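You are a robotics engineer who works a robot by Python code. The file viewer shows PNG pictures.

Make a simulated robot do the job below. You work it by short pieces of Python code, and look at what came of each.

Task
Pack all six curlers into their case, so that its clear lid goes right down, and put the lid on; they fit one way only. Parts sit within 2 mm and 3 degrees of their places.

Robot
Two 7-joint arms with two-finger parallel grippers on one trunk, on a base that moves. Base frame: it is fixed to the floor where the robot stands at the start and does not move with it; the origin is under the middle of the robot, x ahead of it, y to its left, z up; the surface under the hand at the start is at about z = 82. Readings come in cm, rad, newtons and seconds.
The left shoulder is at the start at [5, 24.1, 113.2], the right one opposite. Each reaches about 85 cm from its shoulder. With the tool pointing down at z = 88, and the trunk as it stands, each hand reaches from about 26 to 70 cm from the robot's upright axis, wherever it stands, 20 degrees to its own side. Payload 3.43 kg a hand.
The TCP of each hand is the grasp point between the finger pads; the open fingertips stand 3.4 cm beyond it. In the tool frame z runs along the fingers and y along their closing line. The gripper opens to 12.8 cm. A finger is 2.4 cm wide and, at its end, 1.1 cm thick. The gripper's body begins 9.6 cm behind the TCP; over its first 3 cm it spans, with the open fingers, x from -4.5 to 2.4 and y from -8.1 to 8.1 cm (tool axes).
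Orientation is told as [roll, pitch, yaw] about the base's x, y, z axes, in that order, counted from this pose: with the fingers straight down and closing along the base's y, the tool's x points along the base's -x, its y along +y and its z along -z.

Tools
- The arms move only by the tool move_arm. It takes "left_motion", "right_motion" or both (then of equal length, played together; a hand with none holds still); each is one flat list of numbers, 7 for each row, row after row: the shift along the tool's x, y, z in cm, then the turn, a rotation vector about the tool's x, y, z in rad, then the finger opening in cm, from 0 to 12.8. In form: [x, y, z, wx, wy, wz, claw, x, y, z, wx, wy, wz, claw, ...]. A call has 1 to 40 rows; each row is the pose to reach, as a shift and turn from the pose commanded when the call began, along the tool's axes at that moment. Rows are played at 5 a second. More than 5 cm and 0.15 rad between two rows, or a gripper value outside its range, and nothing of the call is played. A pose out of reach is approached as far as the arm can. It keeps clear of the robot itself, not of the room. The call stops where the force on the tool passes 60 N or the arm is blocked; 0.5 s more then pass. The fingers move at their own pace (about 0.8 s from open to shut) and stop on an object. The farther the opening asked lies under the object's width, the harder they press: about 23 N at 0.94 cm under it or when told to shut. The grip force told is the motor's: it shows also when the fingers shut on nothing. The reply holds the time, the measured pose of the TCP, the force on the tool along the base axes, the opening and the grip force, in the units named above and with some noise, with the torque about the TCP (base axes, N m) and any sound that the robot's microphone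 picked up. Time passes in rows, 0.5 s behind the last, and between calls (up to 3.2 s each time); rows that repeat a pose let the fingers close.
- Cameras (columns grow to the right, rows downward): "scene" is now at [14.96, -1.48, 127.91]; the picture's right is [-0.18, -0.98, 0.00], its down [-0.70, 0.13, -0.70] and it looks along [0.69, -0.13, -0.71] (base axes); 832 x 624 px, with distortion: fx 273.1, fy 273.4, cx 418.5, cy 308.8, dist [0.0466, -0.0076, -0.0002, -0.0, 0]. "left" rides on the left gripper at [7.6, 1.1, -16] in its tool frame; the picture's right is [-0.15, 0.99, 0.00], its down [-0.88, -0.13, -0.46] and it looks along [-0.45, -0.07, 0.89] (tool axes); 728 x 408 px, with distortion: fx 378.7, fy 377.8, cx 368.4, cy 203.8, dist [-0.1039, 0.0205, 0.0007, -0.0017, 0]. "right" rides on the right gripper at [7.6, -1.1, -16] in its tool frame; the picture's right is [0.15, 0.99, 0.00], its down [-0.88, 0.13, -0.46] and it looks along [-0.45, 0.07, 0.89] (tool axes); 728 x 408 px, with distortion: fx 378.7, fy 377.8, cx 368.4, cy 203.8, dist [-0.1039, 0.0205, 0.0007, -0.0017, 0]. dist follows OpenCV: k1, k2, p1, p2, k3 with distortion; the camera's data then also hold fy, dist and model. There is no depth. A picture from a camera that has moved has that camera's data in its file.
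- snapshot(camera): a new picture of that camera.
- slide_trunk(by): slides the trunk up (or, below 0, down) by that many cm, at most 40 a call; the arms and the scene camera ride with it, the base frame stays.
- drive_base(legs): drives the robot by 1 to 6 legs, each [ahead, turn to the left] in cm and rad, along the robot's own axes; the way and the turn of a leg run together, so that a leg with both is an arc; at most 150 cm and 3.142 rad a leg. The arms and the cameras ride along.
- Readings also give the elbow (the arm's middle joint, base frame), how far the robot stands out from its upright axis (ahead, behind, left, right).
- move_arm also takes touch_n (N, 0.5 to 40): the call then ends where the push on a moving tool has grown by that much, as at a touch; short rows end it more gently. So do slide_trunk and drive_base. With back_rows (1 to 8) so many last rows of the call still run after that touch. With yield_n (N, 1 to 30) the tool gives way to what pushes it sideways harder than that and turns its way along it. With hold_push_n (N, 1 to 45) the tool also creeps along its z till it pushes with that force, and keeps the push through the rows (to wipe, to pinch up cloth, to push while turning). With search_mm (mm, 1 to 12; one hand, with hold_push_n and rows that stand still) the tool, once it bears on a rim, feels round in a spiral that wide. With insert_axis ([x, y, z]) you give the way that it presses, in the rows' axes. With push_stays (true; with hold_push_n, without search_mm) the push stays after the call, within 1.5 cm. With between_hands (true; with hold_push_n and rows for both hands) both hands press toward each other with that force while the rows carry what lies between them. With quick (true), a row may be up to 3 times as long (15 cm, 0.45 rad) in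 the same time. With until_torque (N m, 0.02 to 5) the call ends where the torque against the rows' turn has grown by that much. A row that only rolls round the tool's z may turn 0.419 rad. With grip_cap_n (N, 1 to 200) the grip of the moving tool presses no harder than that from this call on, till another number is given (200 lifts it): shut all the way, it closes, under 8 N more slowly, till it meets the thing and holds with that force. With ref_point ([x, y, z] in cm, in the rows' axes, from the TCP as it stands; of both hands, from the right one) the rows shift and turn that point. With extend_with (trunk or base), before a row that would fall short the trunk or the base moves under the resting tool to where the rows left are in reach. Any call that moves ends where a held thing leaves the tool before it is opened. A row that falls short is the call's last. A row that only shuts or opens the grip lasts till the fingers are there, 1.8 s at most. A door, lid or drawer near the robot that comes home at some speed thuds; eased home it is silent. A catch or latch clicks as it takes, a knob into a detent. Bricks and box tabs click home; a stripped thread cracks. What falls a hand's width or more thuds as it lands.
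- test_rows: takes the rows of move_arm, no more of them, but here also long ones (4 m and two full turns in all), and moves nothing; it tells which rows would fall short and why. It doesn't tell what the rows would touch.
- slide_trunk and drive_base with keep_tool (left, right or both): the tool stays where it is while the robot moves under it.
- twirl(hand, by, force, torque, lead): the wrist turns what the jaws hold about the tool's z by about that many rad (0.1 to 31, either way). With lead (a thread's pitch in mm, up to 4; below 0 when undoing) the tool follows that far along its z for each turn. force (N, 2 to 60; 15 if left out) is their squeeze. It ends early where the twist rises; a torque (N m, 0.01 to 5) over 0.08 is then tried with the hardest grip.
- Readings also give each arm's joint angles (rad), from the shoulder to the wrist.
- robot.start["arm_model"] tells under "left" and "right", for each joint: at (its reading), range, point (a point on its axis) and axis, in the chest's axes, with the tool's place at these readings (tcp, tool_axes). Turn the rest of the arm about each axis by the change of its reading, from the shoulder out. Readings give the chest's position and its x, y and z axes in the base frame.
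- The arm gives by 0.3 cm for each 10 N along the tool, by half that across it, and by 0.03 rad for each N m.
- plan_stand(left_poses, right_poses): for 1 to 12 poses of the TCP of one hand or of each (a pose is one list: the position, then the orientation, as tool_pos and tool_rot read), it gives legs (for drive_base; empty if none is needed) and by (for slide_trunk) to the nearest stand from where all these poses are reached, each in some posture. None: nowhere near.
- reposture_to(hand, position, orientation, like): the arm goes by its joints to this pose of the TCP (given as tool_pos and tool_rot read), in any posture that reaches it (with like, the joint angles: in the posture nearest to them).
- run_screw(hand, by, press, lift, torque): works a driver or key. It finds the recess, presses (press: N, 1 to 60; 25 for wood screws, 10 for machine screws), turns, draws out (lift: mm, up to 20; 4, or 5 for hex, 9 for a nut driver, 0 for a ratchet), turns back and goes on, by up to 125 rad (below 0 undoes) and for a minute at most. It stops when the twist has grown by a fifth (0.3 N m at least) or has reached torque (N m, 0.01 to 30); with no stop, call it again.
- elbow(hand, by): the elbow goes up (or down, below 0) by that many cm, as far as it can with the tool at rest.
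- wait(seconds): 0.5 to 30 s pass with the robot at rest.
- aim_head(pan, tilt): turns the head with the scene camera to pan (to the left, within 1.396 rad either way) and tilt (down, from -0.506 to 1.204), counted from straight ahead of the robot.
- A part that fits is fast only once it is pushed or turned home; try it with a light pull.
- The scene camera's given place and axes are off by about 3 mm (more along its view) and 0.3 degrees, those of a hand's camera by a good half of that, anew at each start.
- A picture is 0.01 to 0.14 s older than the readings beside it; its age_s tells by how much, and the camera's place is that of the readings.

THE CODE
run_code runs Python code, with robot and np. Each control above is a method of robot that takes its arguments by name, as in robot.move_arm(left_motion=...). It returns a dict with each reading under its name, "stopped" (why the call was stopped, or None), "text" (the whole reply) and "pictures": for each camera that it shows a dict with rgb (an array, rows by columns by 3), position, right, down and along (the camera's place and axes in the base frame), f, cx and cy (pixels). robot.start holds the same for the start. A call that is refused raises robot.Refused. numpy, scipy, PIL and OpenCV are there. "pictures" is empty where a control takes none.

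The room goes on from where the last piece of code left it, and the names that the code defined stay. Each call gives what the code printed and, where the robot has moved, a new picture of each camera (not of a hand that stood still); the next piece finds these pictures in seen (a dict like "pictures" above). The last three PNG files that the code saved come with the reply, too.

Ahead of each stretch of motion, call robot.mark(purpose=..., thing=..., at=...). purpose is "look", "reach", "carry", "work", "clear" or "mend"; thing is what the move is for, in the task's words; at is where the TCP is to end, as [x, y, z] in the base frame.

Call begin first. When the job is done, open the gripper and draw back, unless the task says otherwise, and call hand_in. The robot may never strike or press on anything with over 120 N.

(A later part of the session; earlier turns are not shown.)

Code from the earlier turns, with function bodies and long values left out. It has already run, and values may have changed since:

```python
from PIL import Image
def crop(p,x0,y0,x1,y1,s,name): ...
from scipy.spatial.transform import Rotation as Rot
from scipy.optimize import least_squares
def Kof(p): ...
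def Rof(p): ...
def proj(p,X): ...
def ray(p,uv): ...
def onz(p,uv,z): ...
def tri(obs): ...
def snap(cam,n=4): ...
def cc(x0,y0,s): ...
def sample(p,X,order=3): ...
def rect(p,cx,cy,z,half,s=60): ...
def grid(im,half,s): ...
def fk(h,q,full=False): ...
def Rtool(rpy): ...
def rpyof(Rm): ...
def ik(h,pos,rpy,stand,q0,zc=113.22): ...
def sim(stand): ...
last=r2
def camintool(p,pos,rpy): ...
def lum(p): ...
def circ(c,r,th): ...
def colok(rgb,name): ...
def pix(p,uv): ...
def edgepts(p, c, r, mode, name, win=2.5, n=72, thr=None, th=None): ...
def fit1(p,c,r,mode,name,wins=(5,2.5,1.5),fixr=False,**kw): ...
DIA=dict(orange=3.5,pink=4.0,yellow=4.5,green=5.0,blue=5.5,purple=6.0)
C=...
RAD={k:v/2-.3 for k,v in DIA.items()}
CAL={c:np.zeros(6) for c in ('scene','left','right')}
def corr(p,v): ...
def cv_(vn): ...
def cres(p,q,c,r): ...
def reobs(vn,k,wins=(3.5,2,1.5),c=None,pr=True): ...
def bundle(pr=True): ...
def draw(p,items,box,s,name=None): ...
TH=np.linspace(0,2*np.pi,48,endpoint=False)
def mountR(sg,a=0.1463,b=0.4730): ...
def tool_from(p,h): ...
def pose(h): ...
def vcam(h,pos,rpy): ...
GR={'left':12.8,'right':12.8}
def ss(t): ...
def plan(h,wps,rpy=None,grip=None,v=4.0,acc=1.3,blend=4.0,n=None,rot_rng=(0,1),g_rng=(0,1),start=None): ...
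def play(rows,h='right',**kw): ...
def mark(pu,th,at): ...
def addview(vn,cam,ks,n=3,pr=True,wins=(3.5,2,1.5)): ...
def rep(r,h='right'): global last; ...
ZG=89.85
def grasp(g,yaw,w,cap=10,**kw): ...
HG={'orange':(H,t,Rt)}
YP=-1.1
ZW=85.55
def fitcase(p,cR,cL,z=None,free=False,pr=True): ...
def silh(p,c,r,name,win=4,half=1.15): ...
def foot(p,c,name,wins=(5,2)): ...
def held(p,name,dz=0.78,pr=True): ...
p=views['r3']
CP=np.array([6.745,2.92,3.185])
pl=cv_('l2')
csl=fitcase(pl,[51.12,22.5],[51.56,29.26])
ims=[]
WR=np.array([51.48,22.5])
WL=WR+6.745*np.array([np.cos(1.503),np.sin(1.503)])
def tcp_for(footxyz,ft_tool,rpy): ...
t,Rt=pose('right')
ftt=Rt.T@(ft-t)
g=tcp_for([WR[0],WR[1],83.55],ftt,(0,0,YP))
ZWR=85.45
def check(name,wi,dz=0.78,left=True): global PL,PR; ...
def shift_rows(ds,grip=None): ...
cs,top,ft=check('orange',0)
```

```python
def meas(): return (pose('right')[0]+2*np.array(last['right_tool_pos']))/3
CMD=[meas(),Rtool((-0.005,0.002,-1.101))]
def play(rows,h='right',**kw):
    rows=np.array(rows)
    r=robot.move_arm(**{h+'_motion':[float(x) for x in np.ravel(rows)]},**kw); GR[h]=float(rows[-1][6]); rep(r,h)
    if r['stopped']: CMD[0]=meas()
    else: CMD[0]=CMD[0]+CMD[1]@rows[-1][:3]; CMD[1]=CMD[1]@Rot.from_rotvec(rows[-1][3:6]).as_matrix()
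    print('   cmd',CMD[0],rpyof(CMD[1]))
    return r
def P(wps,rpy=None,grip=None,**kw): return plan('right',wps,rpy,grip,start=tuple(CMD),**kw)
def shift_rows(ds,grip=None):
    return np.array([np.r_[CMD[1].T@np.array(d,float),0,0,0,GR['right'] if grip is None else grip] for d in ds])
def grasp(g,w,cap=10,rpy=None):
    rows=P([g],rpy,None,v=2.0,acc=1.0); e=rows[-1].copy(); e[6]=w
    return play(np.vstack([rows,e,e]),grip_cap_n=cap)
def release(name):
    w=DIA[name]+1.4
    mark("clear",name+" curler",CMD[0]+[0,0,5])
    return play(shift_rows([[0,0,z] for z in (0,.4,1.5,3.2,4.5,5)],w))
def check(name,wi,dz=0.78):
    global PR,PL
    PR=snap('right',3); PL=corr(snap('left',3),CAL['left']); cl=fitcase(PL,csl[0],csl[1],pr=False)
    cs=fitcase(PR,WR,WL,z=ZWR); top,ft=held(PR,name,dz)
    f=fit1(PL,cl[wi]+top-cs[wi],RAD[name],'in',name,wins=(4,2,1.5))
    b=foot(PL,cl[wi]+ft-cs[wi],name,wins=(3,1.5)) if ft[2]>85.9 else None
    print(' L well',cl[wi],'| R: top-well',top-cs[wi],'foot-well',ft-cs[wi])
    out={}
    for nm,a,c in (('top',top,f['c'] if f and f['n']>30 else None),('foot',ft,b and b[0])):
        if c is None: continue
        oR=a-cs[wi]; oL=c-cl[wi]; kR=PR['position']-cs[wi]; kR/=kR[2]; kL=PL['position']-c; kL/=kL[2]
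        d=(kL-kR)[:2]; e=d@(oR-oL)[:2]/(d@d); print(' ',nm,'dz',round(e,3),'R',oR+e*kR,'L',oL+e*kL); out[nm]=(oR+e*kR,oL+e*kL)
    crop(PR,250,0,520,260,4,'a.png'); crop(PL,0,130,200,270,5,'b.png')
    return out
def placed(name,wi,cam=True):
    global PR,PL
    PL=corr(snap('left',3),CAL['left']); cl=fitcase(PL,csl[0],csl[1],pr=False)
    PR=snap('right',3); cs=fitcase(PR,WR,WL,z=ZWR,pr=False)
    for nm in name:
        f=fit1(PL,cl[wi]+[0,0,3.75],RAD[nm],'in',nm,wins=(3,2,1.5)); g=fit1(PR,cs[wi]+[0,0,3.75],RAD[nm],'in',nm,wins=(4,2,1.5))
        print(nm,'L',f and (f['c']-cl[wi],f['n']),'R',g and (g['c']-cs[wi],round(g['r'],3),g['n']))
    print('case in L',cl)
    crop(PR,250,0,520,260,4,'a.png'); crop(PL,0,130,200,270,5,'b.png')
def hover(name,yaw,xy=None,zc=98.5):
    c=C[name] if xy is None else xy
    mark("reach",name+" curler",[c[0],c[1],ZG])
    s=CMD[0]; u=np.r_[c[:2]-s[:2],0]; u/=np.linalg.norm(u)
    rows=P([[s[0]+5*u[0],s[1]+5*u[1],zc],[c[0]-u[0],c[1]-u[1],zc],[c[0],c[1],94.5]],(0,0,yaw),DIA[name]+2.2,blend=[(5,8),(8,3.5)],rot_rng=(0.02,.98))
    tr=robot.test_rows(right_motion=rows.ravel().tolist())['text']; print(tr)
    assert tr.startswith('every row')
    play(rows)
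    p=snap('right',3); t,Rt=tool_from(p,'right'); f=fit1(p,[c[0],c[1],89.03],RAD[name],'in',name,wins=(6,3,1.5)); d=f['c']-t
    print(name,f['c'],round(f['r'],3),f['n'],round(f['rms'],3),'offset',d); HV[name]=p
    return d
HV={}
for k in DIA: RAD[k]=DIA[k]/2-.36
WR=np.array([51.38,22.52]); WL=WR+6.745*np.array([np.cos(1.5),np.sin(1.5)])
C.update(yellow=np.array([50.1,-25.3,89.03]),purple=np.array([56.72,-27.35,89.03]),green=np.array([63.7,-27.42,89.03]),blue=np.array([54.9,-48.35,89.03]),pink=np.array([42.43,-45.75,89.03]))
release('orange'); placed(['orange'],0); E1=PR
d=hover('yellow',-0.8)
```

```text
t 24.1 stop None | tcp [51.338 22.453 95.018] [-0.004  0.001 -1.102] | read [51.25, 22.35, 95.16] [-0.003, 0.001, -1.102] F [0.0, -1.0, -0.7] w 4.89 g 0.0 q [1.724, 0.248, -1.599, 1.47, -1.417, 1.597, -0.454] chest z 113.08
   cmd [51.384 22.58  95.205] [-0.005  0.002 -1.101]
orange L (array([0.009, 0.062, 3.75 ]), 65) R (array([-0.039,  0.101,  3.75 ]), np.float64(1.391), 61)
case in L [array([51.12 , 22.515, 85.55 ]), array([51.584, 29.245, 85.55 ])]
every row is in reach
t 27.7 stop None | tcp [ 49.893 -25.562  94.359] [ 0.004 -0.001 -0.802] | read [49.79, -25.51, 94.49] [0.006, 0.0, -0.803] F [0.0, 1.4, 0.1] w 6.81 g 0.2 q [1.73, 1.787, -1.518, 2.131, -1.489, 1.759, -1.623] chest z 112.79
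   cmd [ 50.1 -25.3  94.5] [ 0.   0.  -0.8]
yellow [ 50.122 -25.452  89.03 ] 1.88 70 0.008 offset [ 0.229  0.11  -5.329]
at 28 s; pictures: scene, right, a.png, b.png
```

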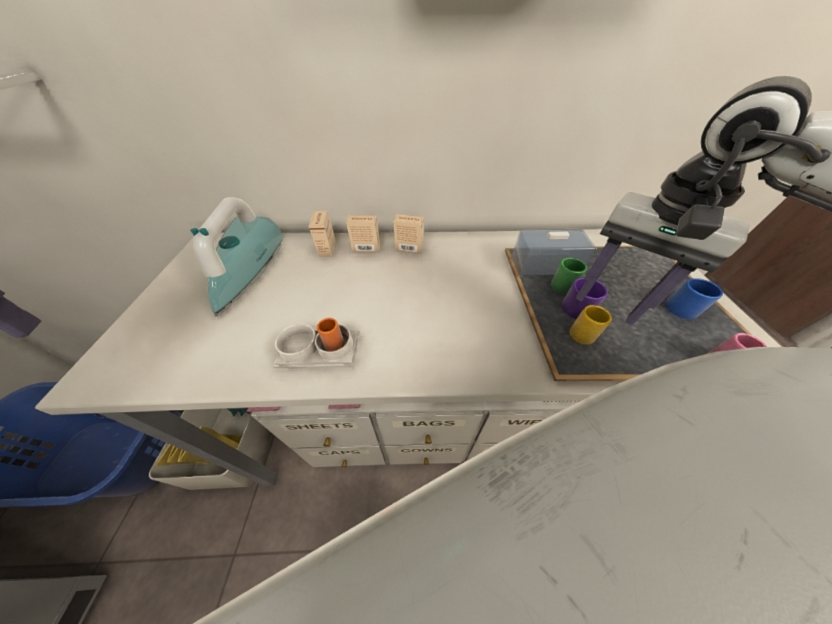

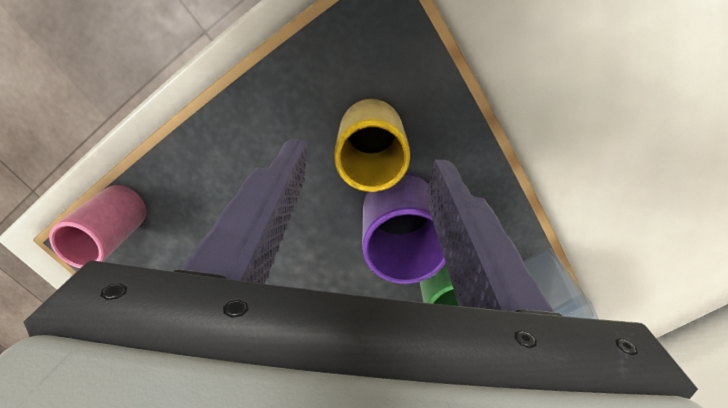

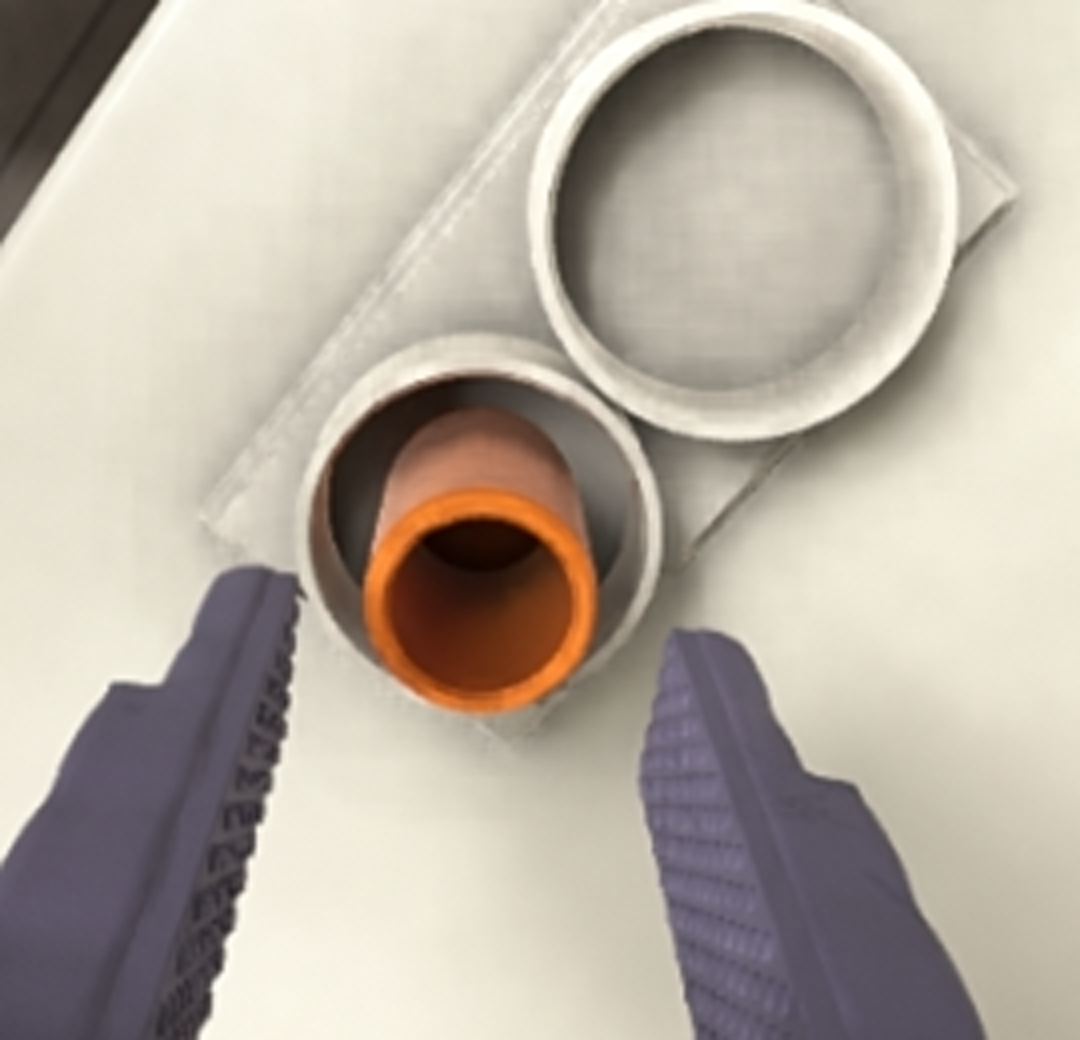

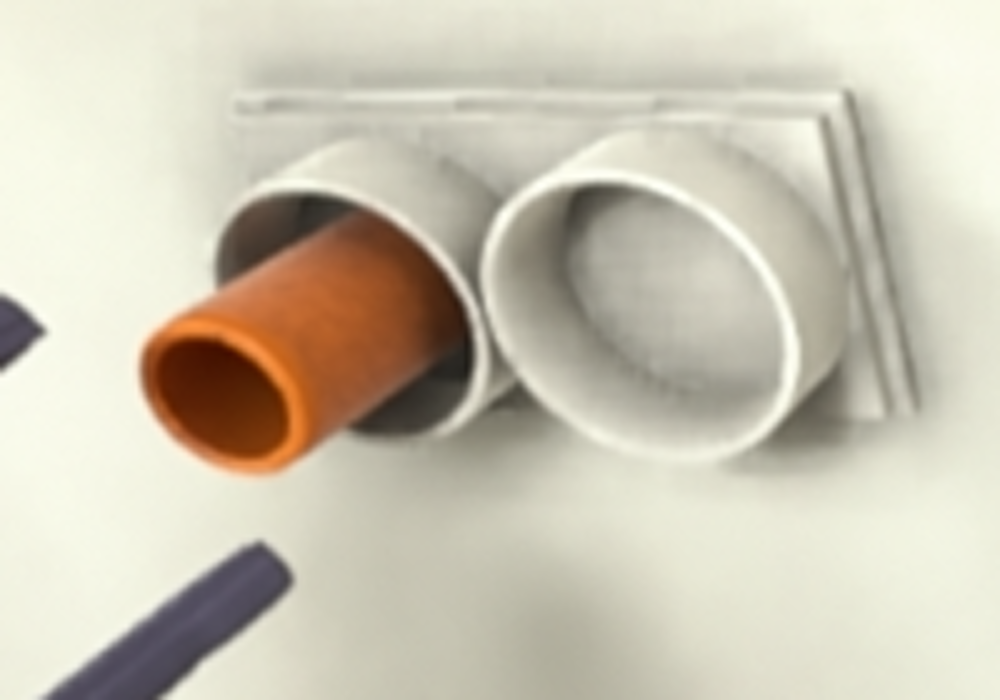

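```python
DZ={}
def pick(name,d,k=0.7):
    g=CMD[0]+[k*d[0],k*d[1],0]; g[2]=CMD[0][2]+ZG-meas()[2]
    r=grasp(g,DIA[name]-1.0)
    p=snap('right',3); DZ[name]=meas()[2]-89.05; HG[name]=p; held(p,name,DZ[name])
    return r
def carry(name,W,zh=97.2,zc=101):
    s=CMD[0]; mark("carry",name+" curler",[W[0],W[1],90.15])
    rows=P([[s[0],s[1],zc],[W[0],W[1],zc],[W[0],W[1],zh]],(0,0,YP),None,blend=[(4.5,8),(9,3.5)],rot_rng=(.1,.85))
    tr=robot.test_rows(right_motion=rows.ravel().tolist())['text']; print(tr)
    assert tr.startswith('every row')
    return play(rows)
r=pick('yellow',d)
if r['right_grip_force']>6 and abs(r['right_width']-4.4)<.25:
    carry('yellow',WR); o=check('yellow',0,DZ['yellow'])
```

```text
t 31.0 stop None | tcp [ 50.068 -25.345  89.948] [ 0.004 -0.002 -0.801] | read [50.0, -25.37, 89.96] [0.005, -0.002, -0.803] F [-0.4, 0.4, -0.3] w 4.45 g 8.2 q [1.644, 1.799, -1.607, 2.147, -1.567, 1.604, -1.627] chest z 112.79
   cmd [ 50.261 -25.223  89.904] [ 0.   0.  -0.8]
yellow top [ 50.191 -25.442  89.042] r 1.895 69 0.006 foot [ 50.188 -25.442  82.842] 41 0.006 | in tool [-0.154  0.017  0.907] [-0.141 -0.011  7.106]
every row is in reach
t 34.9 stop None | tcp [51.238 22.703 97.065] [ 0.002 -0.    -1.103] | read [51.21, 22.44, 97.06] [0.001, 0.001, -1.104] F [-0.6, -0.7, 0.5] w 4.45 g 8.1 q [1.751, 0.243, -1.574, 1.463, -1.403, 1.628, -0.45] chest z 113.31
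   cmd [51.38 22.52 97.2 ] [ 0.   0.  -1.1]
case [array([51.36 , 22.594, 85.45 ]), array([51.858, 29.324, 85.45 ])] [1.497 6.749 2.923 3.189] n [23, 55, 56, 86] mad 0.016
yellow top [51.286 22.503 96.159] r 1.959 51 0.024 foot [51.3   22.577 89.959] 40 0.012 | in tool [-0.2   -0.049  0.906] [-0.138 -0.018  7.106]
 L well [51.122 22.512 85.55 ] | R: top-well [-0.074 -0.09  10.709] foot-well [-0.06  -0.016  4.509]
  foot dz 0.075 R [-0.073  0.001  4.584] L [-0.007  0.026  4.584]
at 35 s; pictures: scene, right, a.png, b.png
```

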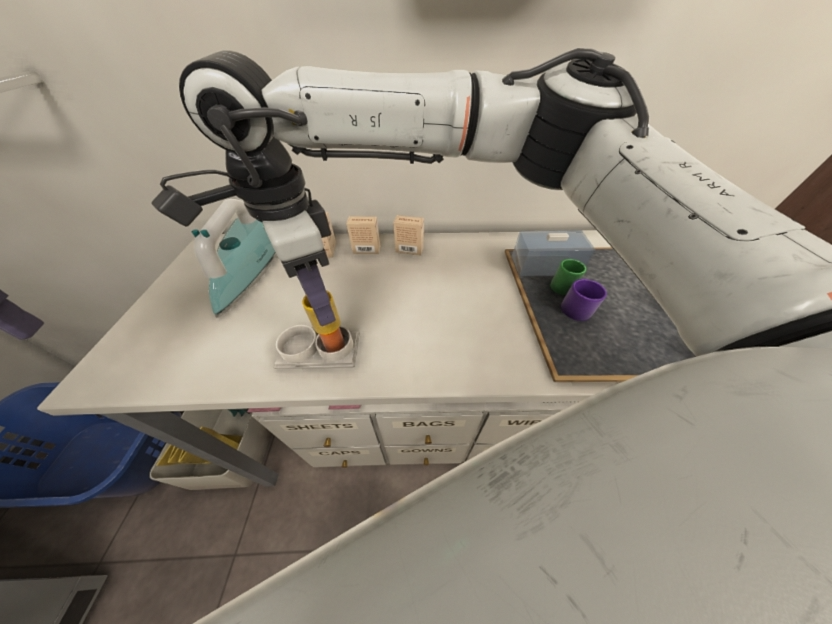

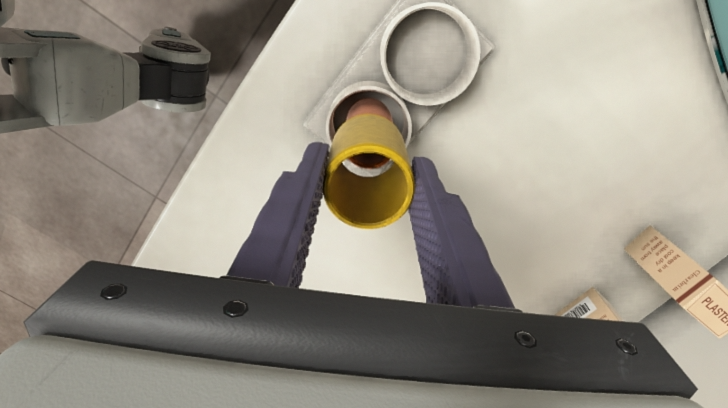

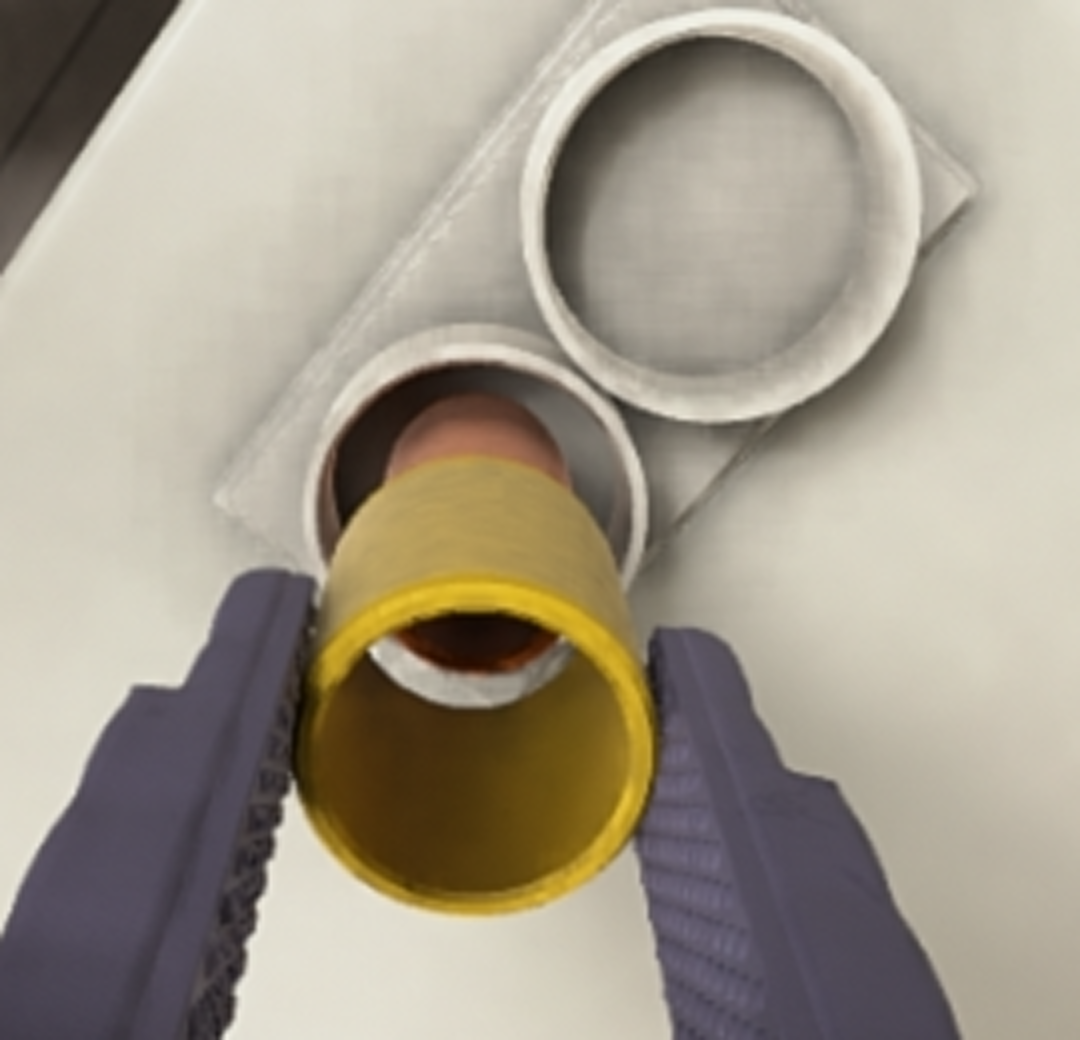

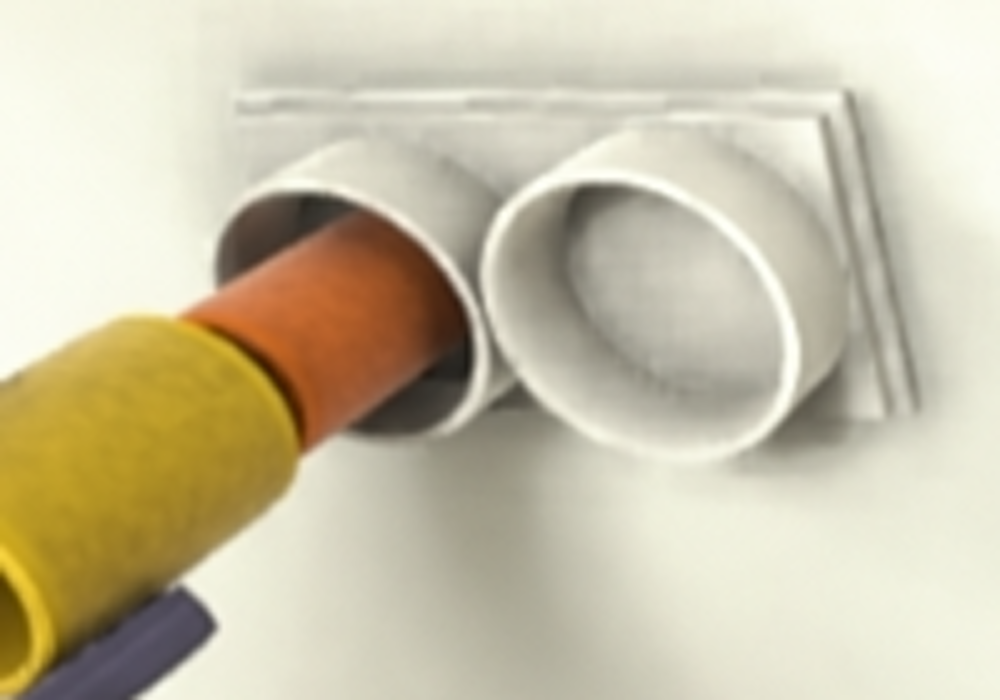

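```python
def slide(dx,dy,depth,slow=((0.4,1.5),),touch=2.5):
    zs=[];z=0
    while z<depth-1e-6:
        st=0.25 if (z<.1 or any(a-.2<=z<b for a,b in slow) or depth-z<.5) else 0.48
        z=min(depth,z+st); zs.append(z)
    return play(shift_rows([[dx,dy,-z] for z in zs]),touch_n=touch)
r=slide(.02,.03,6.4)
o=check('yellow',0,DZ['yellow'])
```

```text
t 38.7 stop None | tcp [51.288 22.431 90.822] [ 0.002 -0.001 -1.102] | read [51.19, 22.37, 90.8] [0.001, 0.001, -1.104] F [0.7, 0.7, 0.2] w 4.45 g 8.5 q [1.649, 0.253, -1.639, 1.497, -1.492, 1.529, -0.435] chest z 113.31
   cmd [51.4  22.55 90.8 ] [ 0.   0.  -1.1]
case [array([51.34 , 22.476, 85.45 ]), array([51.919, 29.197, 85.45 ])] [1.485 6.746 2.921 3.189] n [19, 25, 61, 72] mad 0.017
yellow top [51.367 22.319 89.916] r 1.904 69 0.018 foot [51.348 22.29  83.716] 39 0.006 | in tool [-0.135  0.018  0.906] [-0.144 -0.024  7.106]
 L well [51.074 22.52  85.55 ] | R: top-well [ 0.027 -0.157  4.466] foot-well [ 0.008 -0.186 -1.734]
  top dz -0.143 R [ 0.058 -0.199  4.322] L [ 0.075 -0.193  4.322]
at 39 s; pictures: scene, right, a.png, b.png
```

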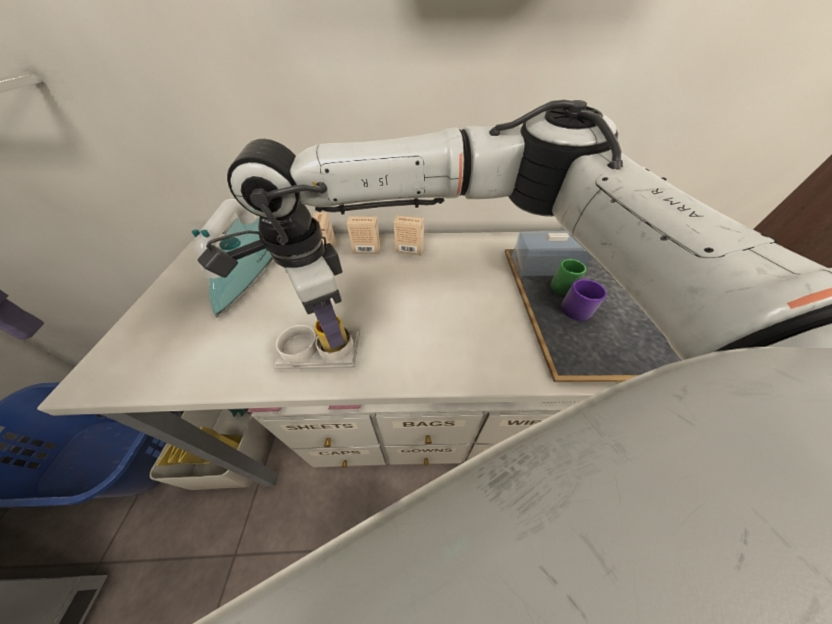

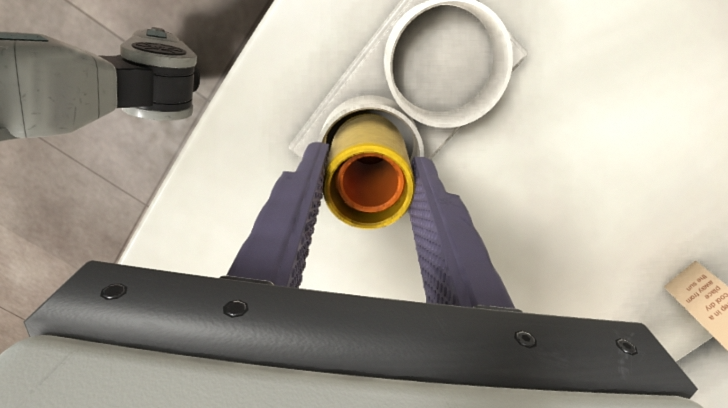

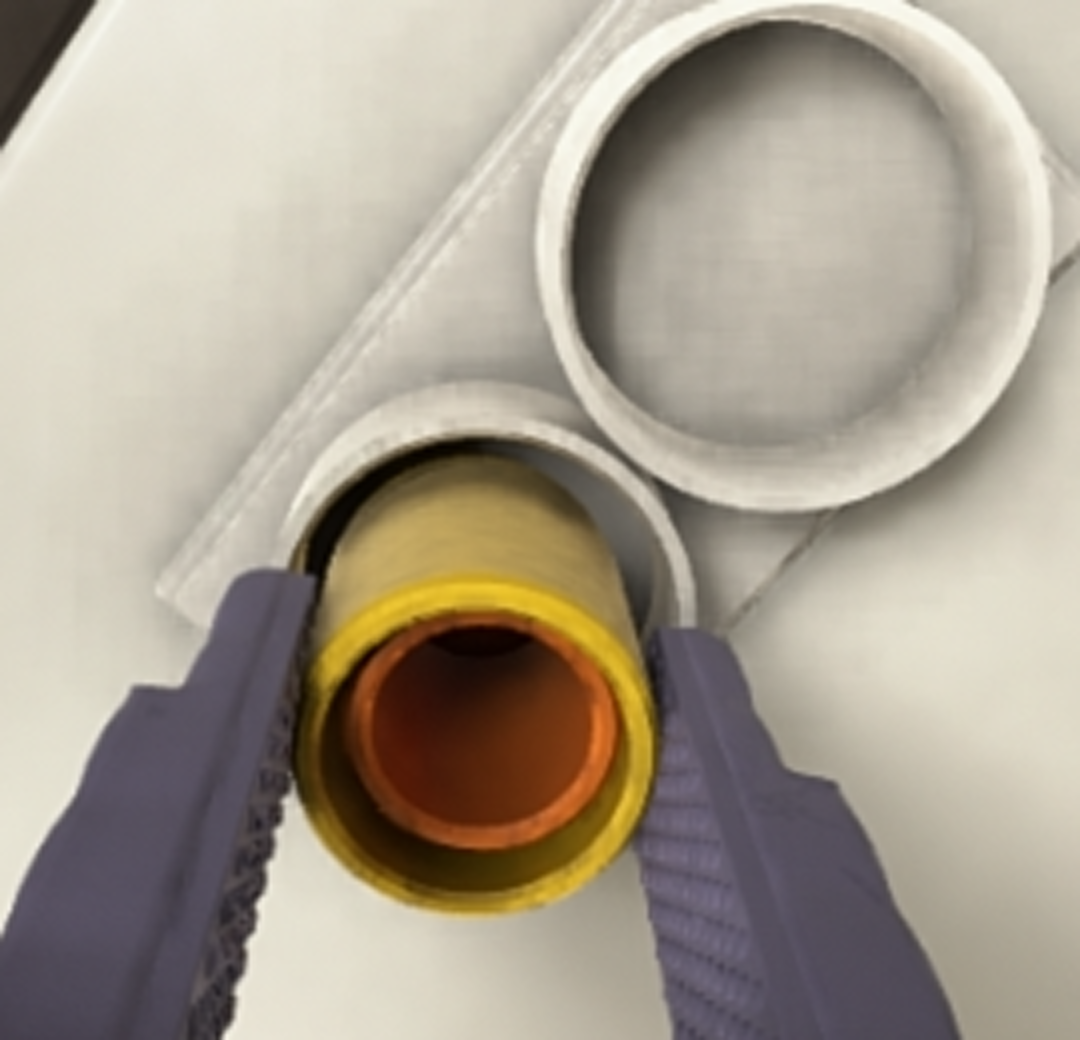

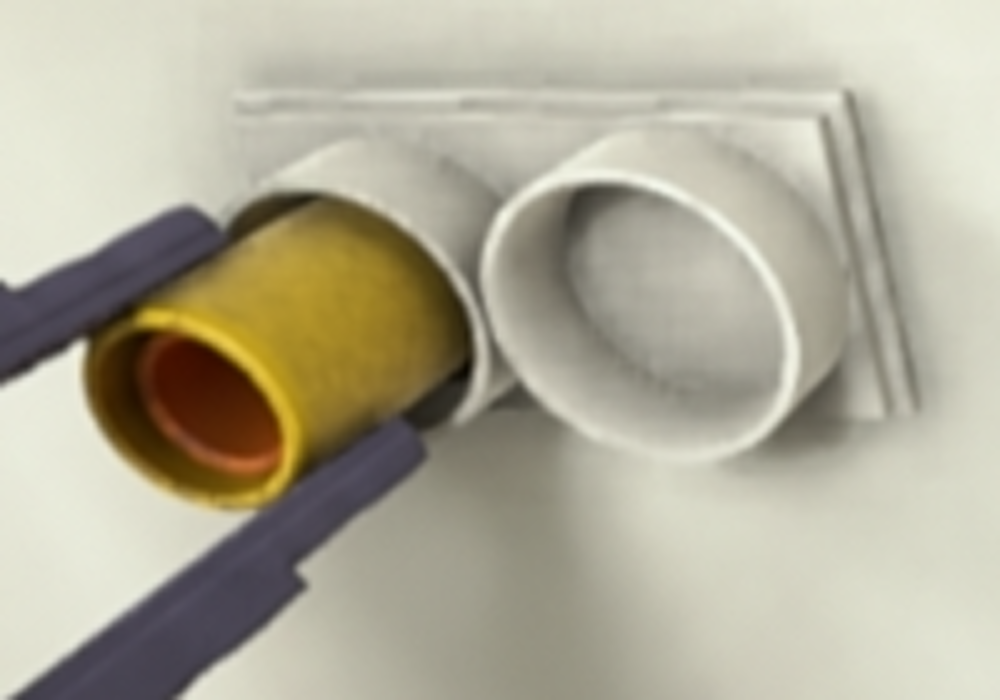

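```python
def fitcase(p,cR,cL,z=None,free=False,pr=True,hw=0.0):
    z=z or ZW
    h0=np.arctan2(cL[1]-cR[1],cL[0]-cR[0]); v=np.r_[cR[:2],h0,CP]
    def cen(v): return [np.r_[v[:2],z],np.r_[v[0]+v[3]*np.cos(v[2]),v[1]+v[3]*np.sin(v[2]),z]]
    for win in (5,2.5,1.2):
        E=[]
        for i,c in enumerate(cen(v)):
            for m,j in (('in',4),('out',5)):
                q=edgepts(p,c,v[j]+.25*i,m,'w',win,n=120,thr=5)
                if len(q): E.append((i,j,onz(p,q,z)))
        def f(v):
            cs=cen(v)
            return np.concatenate([np.hypot(*(X-cs[i])[:,:2].T)-v[j]-.25*i for i,j,X in E]+[np.tile((v[2:]-np.r_[h0,CP])*[HW,1,1,1],100)])
        s=least_squares(f,v,loss='cauchy',f_scale=.025); v=s.x
    if pr: print('case',cen(v),v[2:],'n',[len(e[2]) for e in E],'mad',round(np.median(abs(s.fun[:-400])),3))
    return cen(v)
HW=3.0
def setdown(dx,dy,gap=.55,touch=2.5):
    zs=[.1,.25]; 
    while zs[-1]<gap+.3: zs.append(zs[-1]+.12)
    return play(shift_rows([[dx,dy,-z] for z in zs]),touch_n=touch)
r=setdown(-.02,.16)
o=check('yellow',0,DZ['yellow'])
```

```text
t 40.7 stop stopped in row 7 (right hand): the force on the tool changed by as much as was asked; the commanded pose now lies on the row's line, as far along as the tool got | tcp [51.289 22.673 90.082] [ 0.002 -0.003 -1.102] | read [51.3, 22.63, 90.09] [0.001, -0.001, -1.104] F [-0.1, -0.5, 0.0] w 4.45 g 8.7 q [1.641, 0.244, -1.644, 1.487, -1.501, 1.52, -0.436] chest z 113.31
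  !! stopped in row 7 (right hand): the force on the tool changed by as much as was asked; the commanded pose now lies on the row's line, as far along as the tool got
   cmd [51.296 22.644 90.087] [ 0.   0.  -1.1]
case [array([51.314, 22.469, 85.45 ]), array([51.792, 29.2  , 85.45 ])] [1.5   6.747 2.925 3.187] n [7, 25, 77, 80] mad 0.013
yellow top [51.365 22.54  89.176] r 1.903 61 0.012 foot [51.321 22.563 82.976] 34 0.017 | in tool [-0.15   0.006  0.907] [-0.093 -0.036  7.106]
 L well [51.121 22.513 85.55 ] | R: top-well [0.051 0.071 3.726] foot-well [ 0.007  0.094 -2.474]
  top dz 0.048 R [0.04  0.086 3.775] L [0.032 0.083 3.775]
at 41 s; pictures: scene, right, a.png, b.png
```

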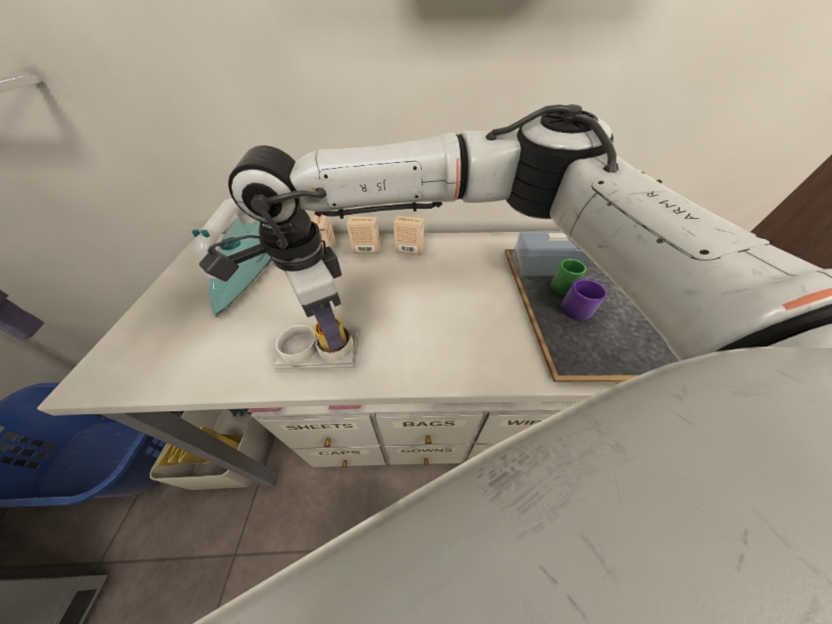

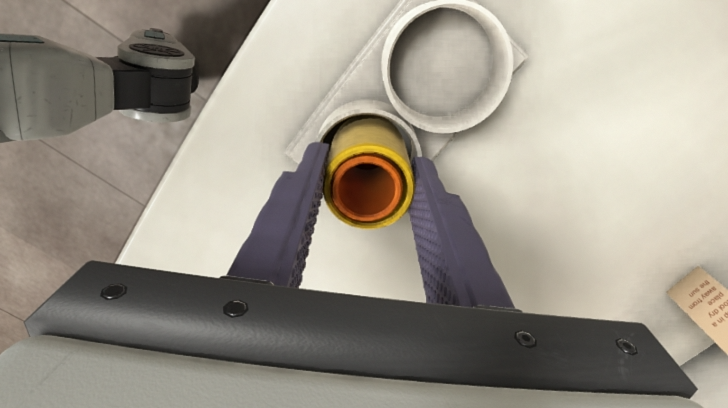

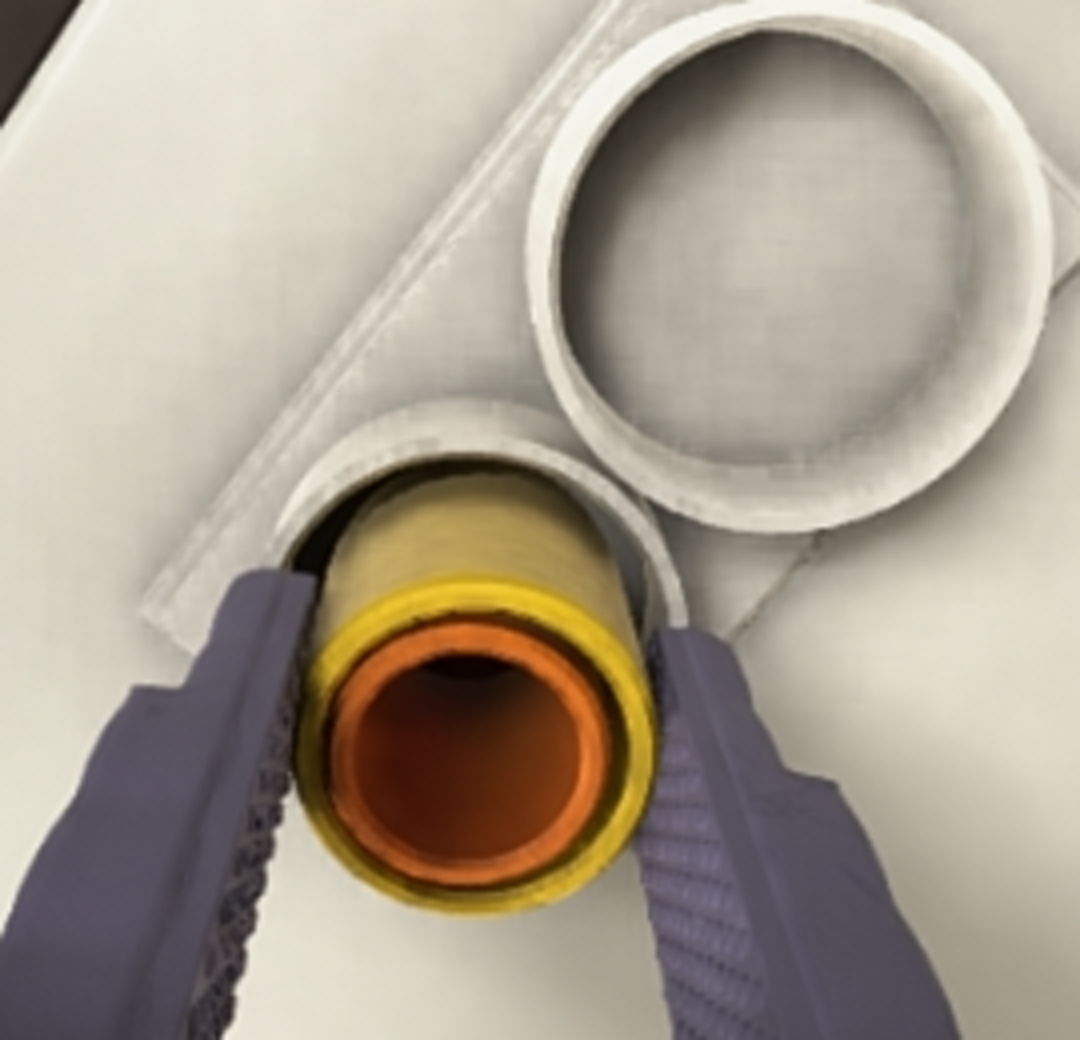

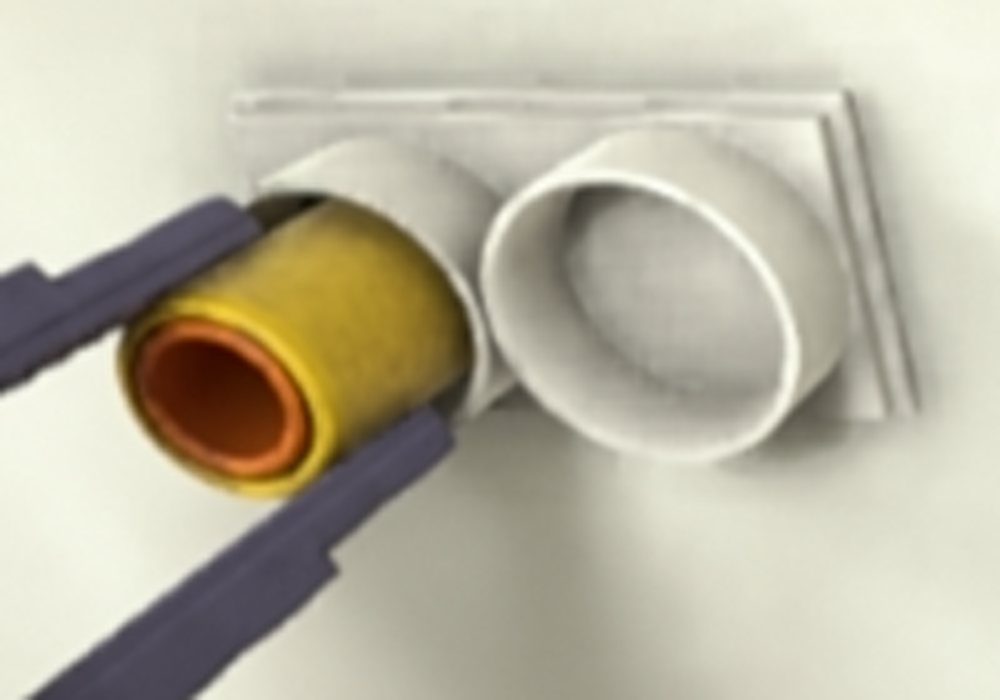

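```python
release('yellow'); placed(['orange','yellow'],0); E2=PR
d=hover('blue',-1.1)
```

```text
t 42.8 stop None | tcp [51.317 22.872 95.083] [ 0.001 -0.002 -1.102] | read [51.25, 22.82, 95.29] [0.001, 0.001, -1.104] F [-0.8, -0.2, -0.7] w 5.95 g 0.2 q [1.716, 0.239, -1.587, 1.466, -1.435, 1.602, -0.447] chest z 113.31
   cmd [51.296 22.644 95.087] [ 0.   0.  -1.1]
orange L (array([ 0.001, -0.014,  3.75 ]), 72) R (array([-0.025,  0.028,  3.75 ]), np.float64(1.395), 57)
yellow L (array([0.026, 0.017, 3.75 ]), 51) R (array([-0.005,  0.089,  3.75 ]), np.float64(1.908), 67)
case in L [array([51.121, 22.518, 85.55 ]), array([51.578, 29.248, 85.55 ])]
every row is in reach
t 47.5 stop None | tcp [ 55.005 -48.319  94.499] [ 0.001 -0.004 -1.099] | read [54.96, -48.4, 94.49] [-0.001, -0.004, -1.098] F [-0.1, 0.5, 0.8] w 7.71 g 0.1 q [1.772, 1.805, -1.541, 1.354, -1.669, 1.778, -2.14] chest z 113.26
   cmd [ 54.9  -48.35  94.5 ] [ 0.   0.  -1.1]
blue [ 55.034 -48.471  89.03 ] 2.386 69 0.007 offset [ 0.028 -0.151 -5.469]
at 48 s; pictures: scene, right, a.png, b.png
```

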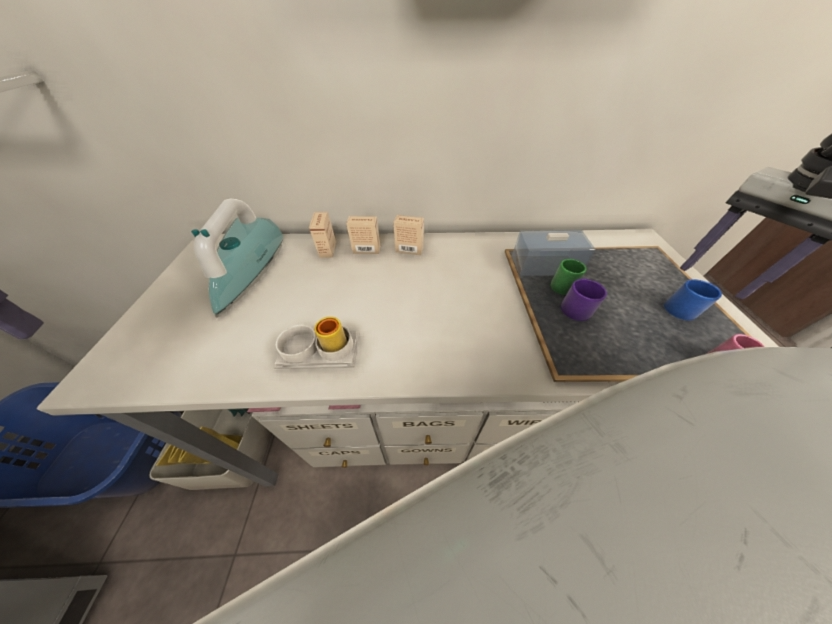

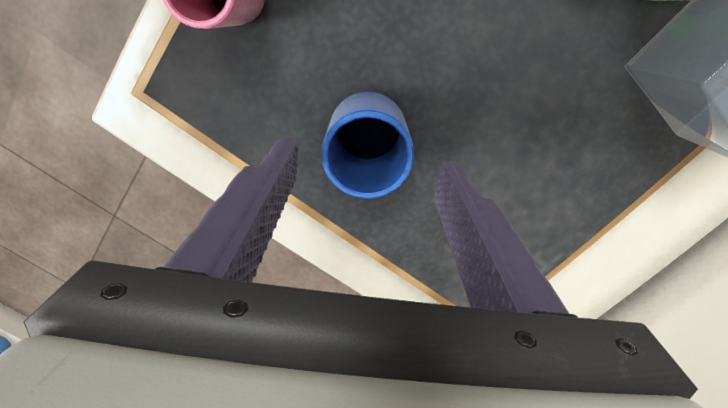

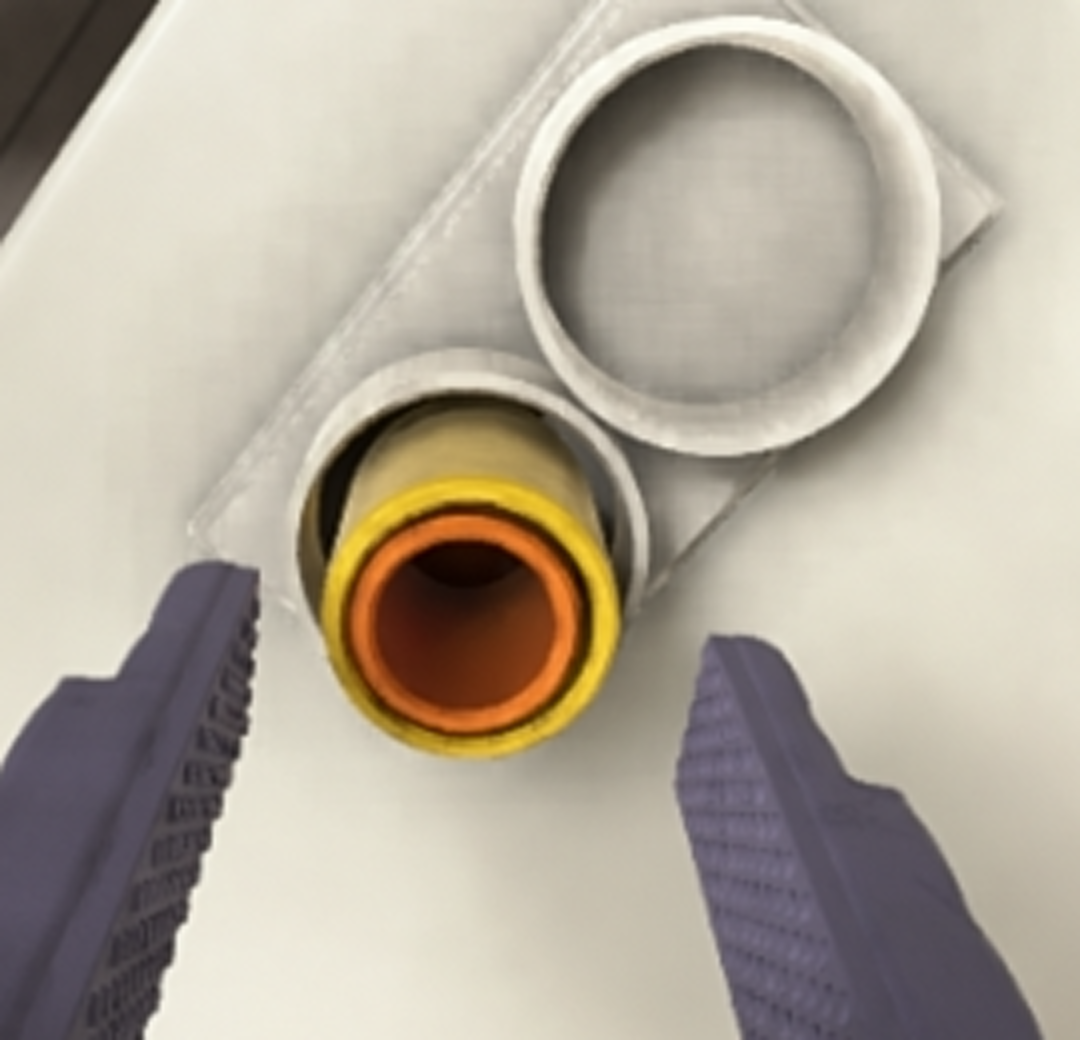

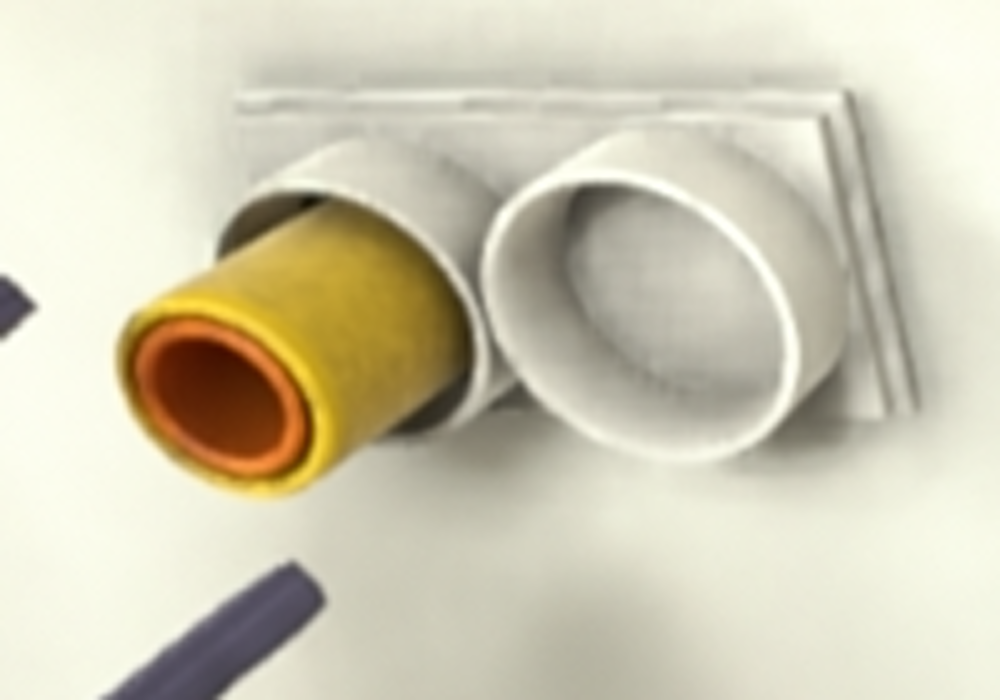

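```python
r=pick('blue',d)
if r['right_grip_force']>6 and abs(r['right_width']-5.4)<.25:
    carry('blue',WR); o=check('blue',0,DZ['blue'])
```

```text
t 50.7 stop None | tcp [ 54.973 -48.481  90.034] [-0.001 -0.003 -1.098] | read [54.96, -48.62, 90.04] [0.0, -0.005, -1.1] F [0.4, 0.0, -0.1] w 5.39 g 7.9 q [1.714, 1.822, -1.649, 1.36, -1.621, 1.621, -2.14] chest z 113.26
   cmd [ 54.92  -48.456  89.857] [ 0.   0.  -1.1]
blue top [ 54.994 -48.496  89.046] r 2.404 68 0.007 foot [ 55.017 -48.503  82.846] 39 0.018 | in tool [-0.02   0.013  0.988] [-0.015  0.037  7.188]
every row is in reach
t 56.1 stop None | tcp [51.329 22.587 97.218] [ 0.    -0.002 -1.099] | read [51.33, 22.55, 97.16] [0.0, -0.005, -1.1] F [0.7, -0.7, 1.2] w 5.39 g 8.6 q [1.733, 0.239, -1.553, 1.454, -1.421, 1.648, -0.454] chest z 113.3
   cmd [51.38 22.52 97.2 ] [ 0.   0.  -1.1]
case [array([51.397, 22.443, 85.45 ]), array([51.879, 29.174, 85.45 ])] [1.499 6.748 2.921 3.19 ] n [14, 39, 53, 88] mad 0.019
blue top [51.311 22.504 96.23 ] r 2.469 53 0.024 foot [51.334 22.572 90.03 ] 26 0.005 | in tool [-0.063 -0.054  0.988] [ 0.002 -0.004  7.188]
 L well [51.213 22.62  85.55 ] | R: top-well [-0.086  0.061 10.78 ] foot-well [-0.063  0.129  4.58 ]
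  foot dz 0.101 R [-0.08   0.153  4.682] L [0.007 0.187 4.682]
at 56 s; pictures: scene, right, a.png, b.png
```

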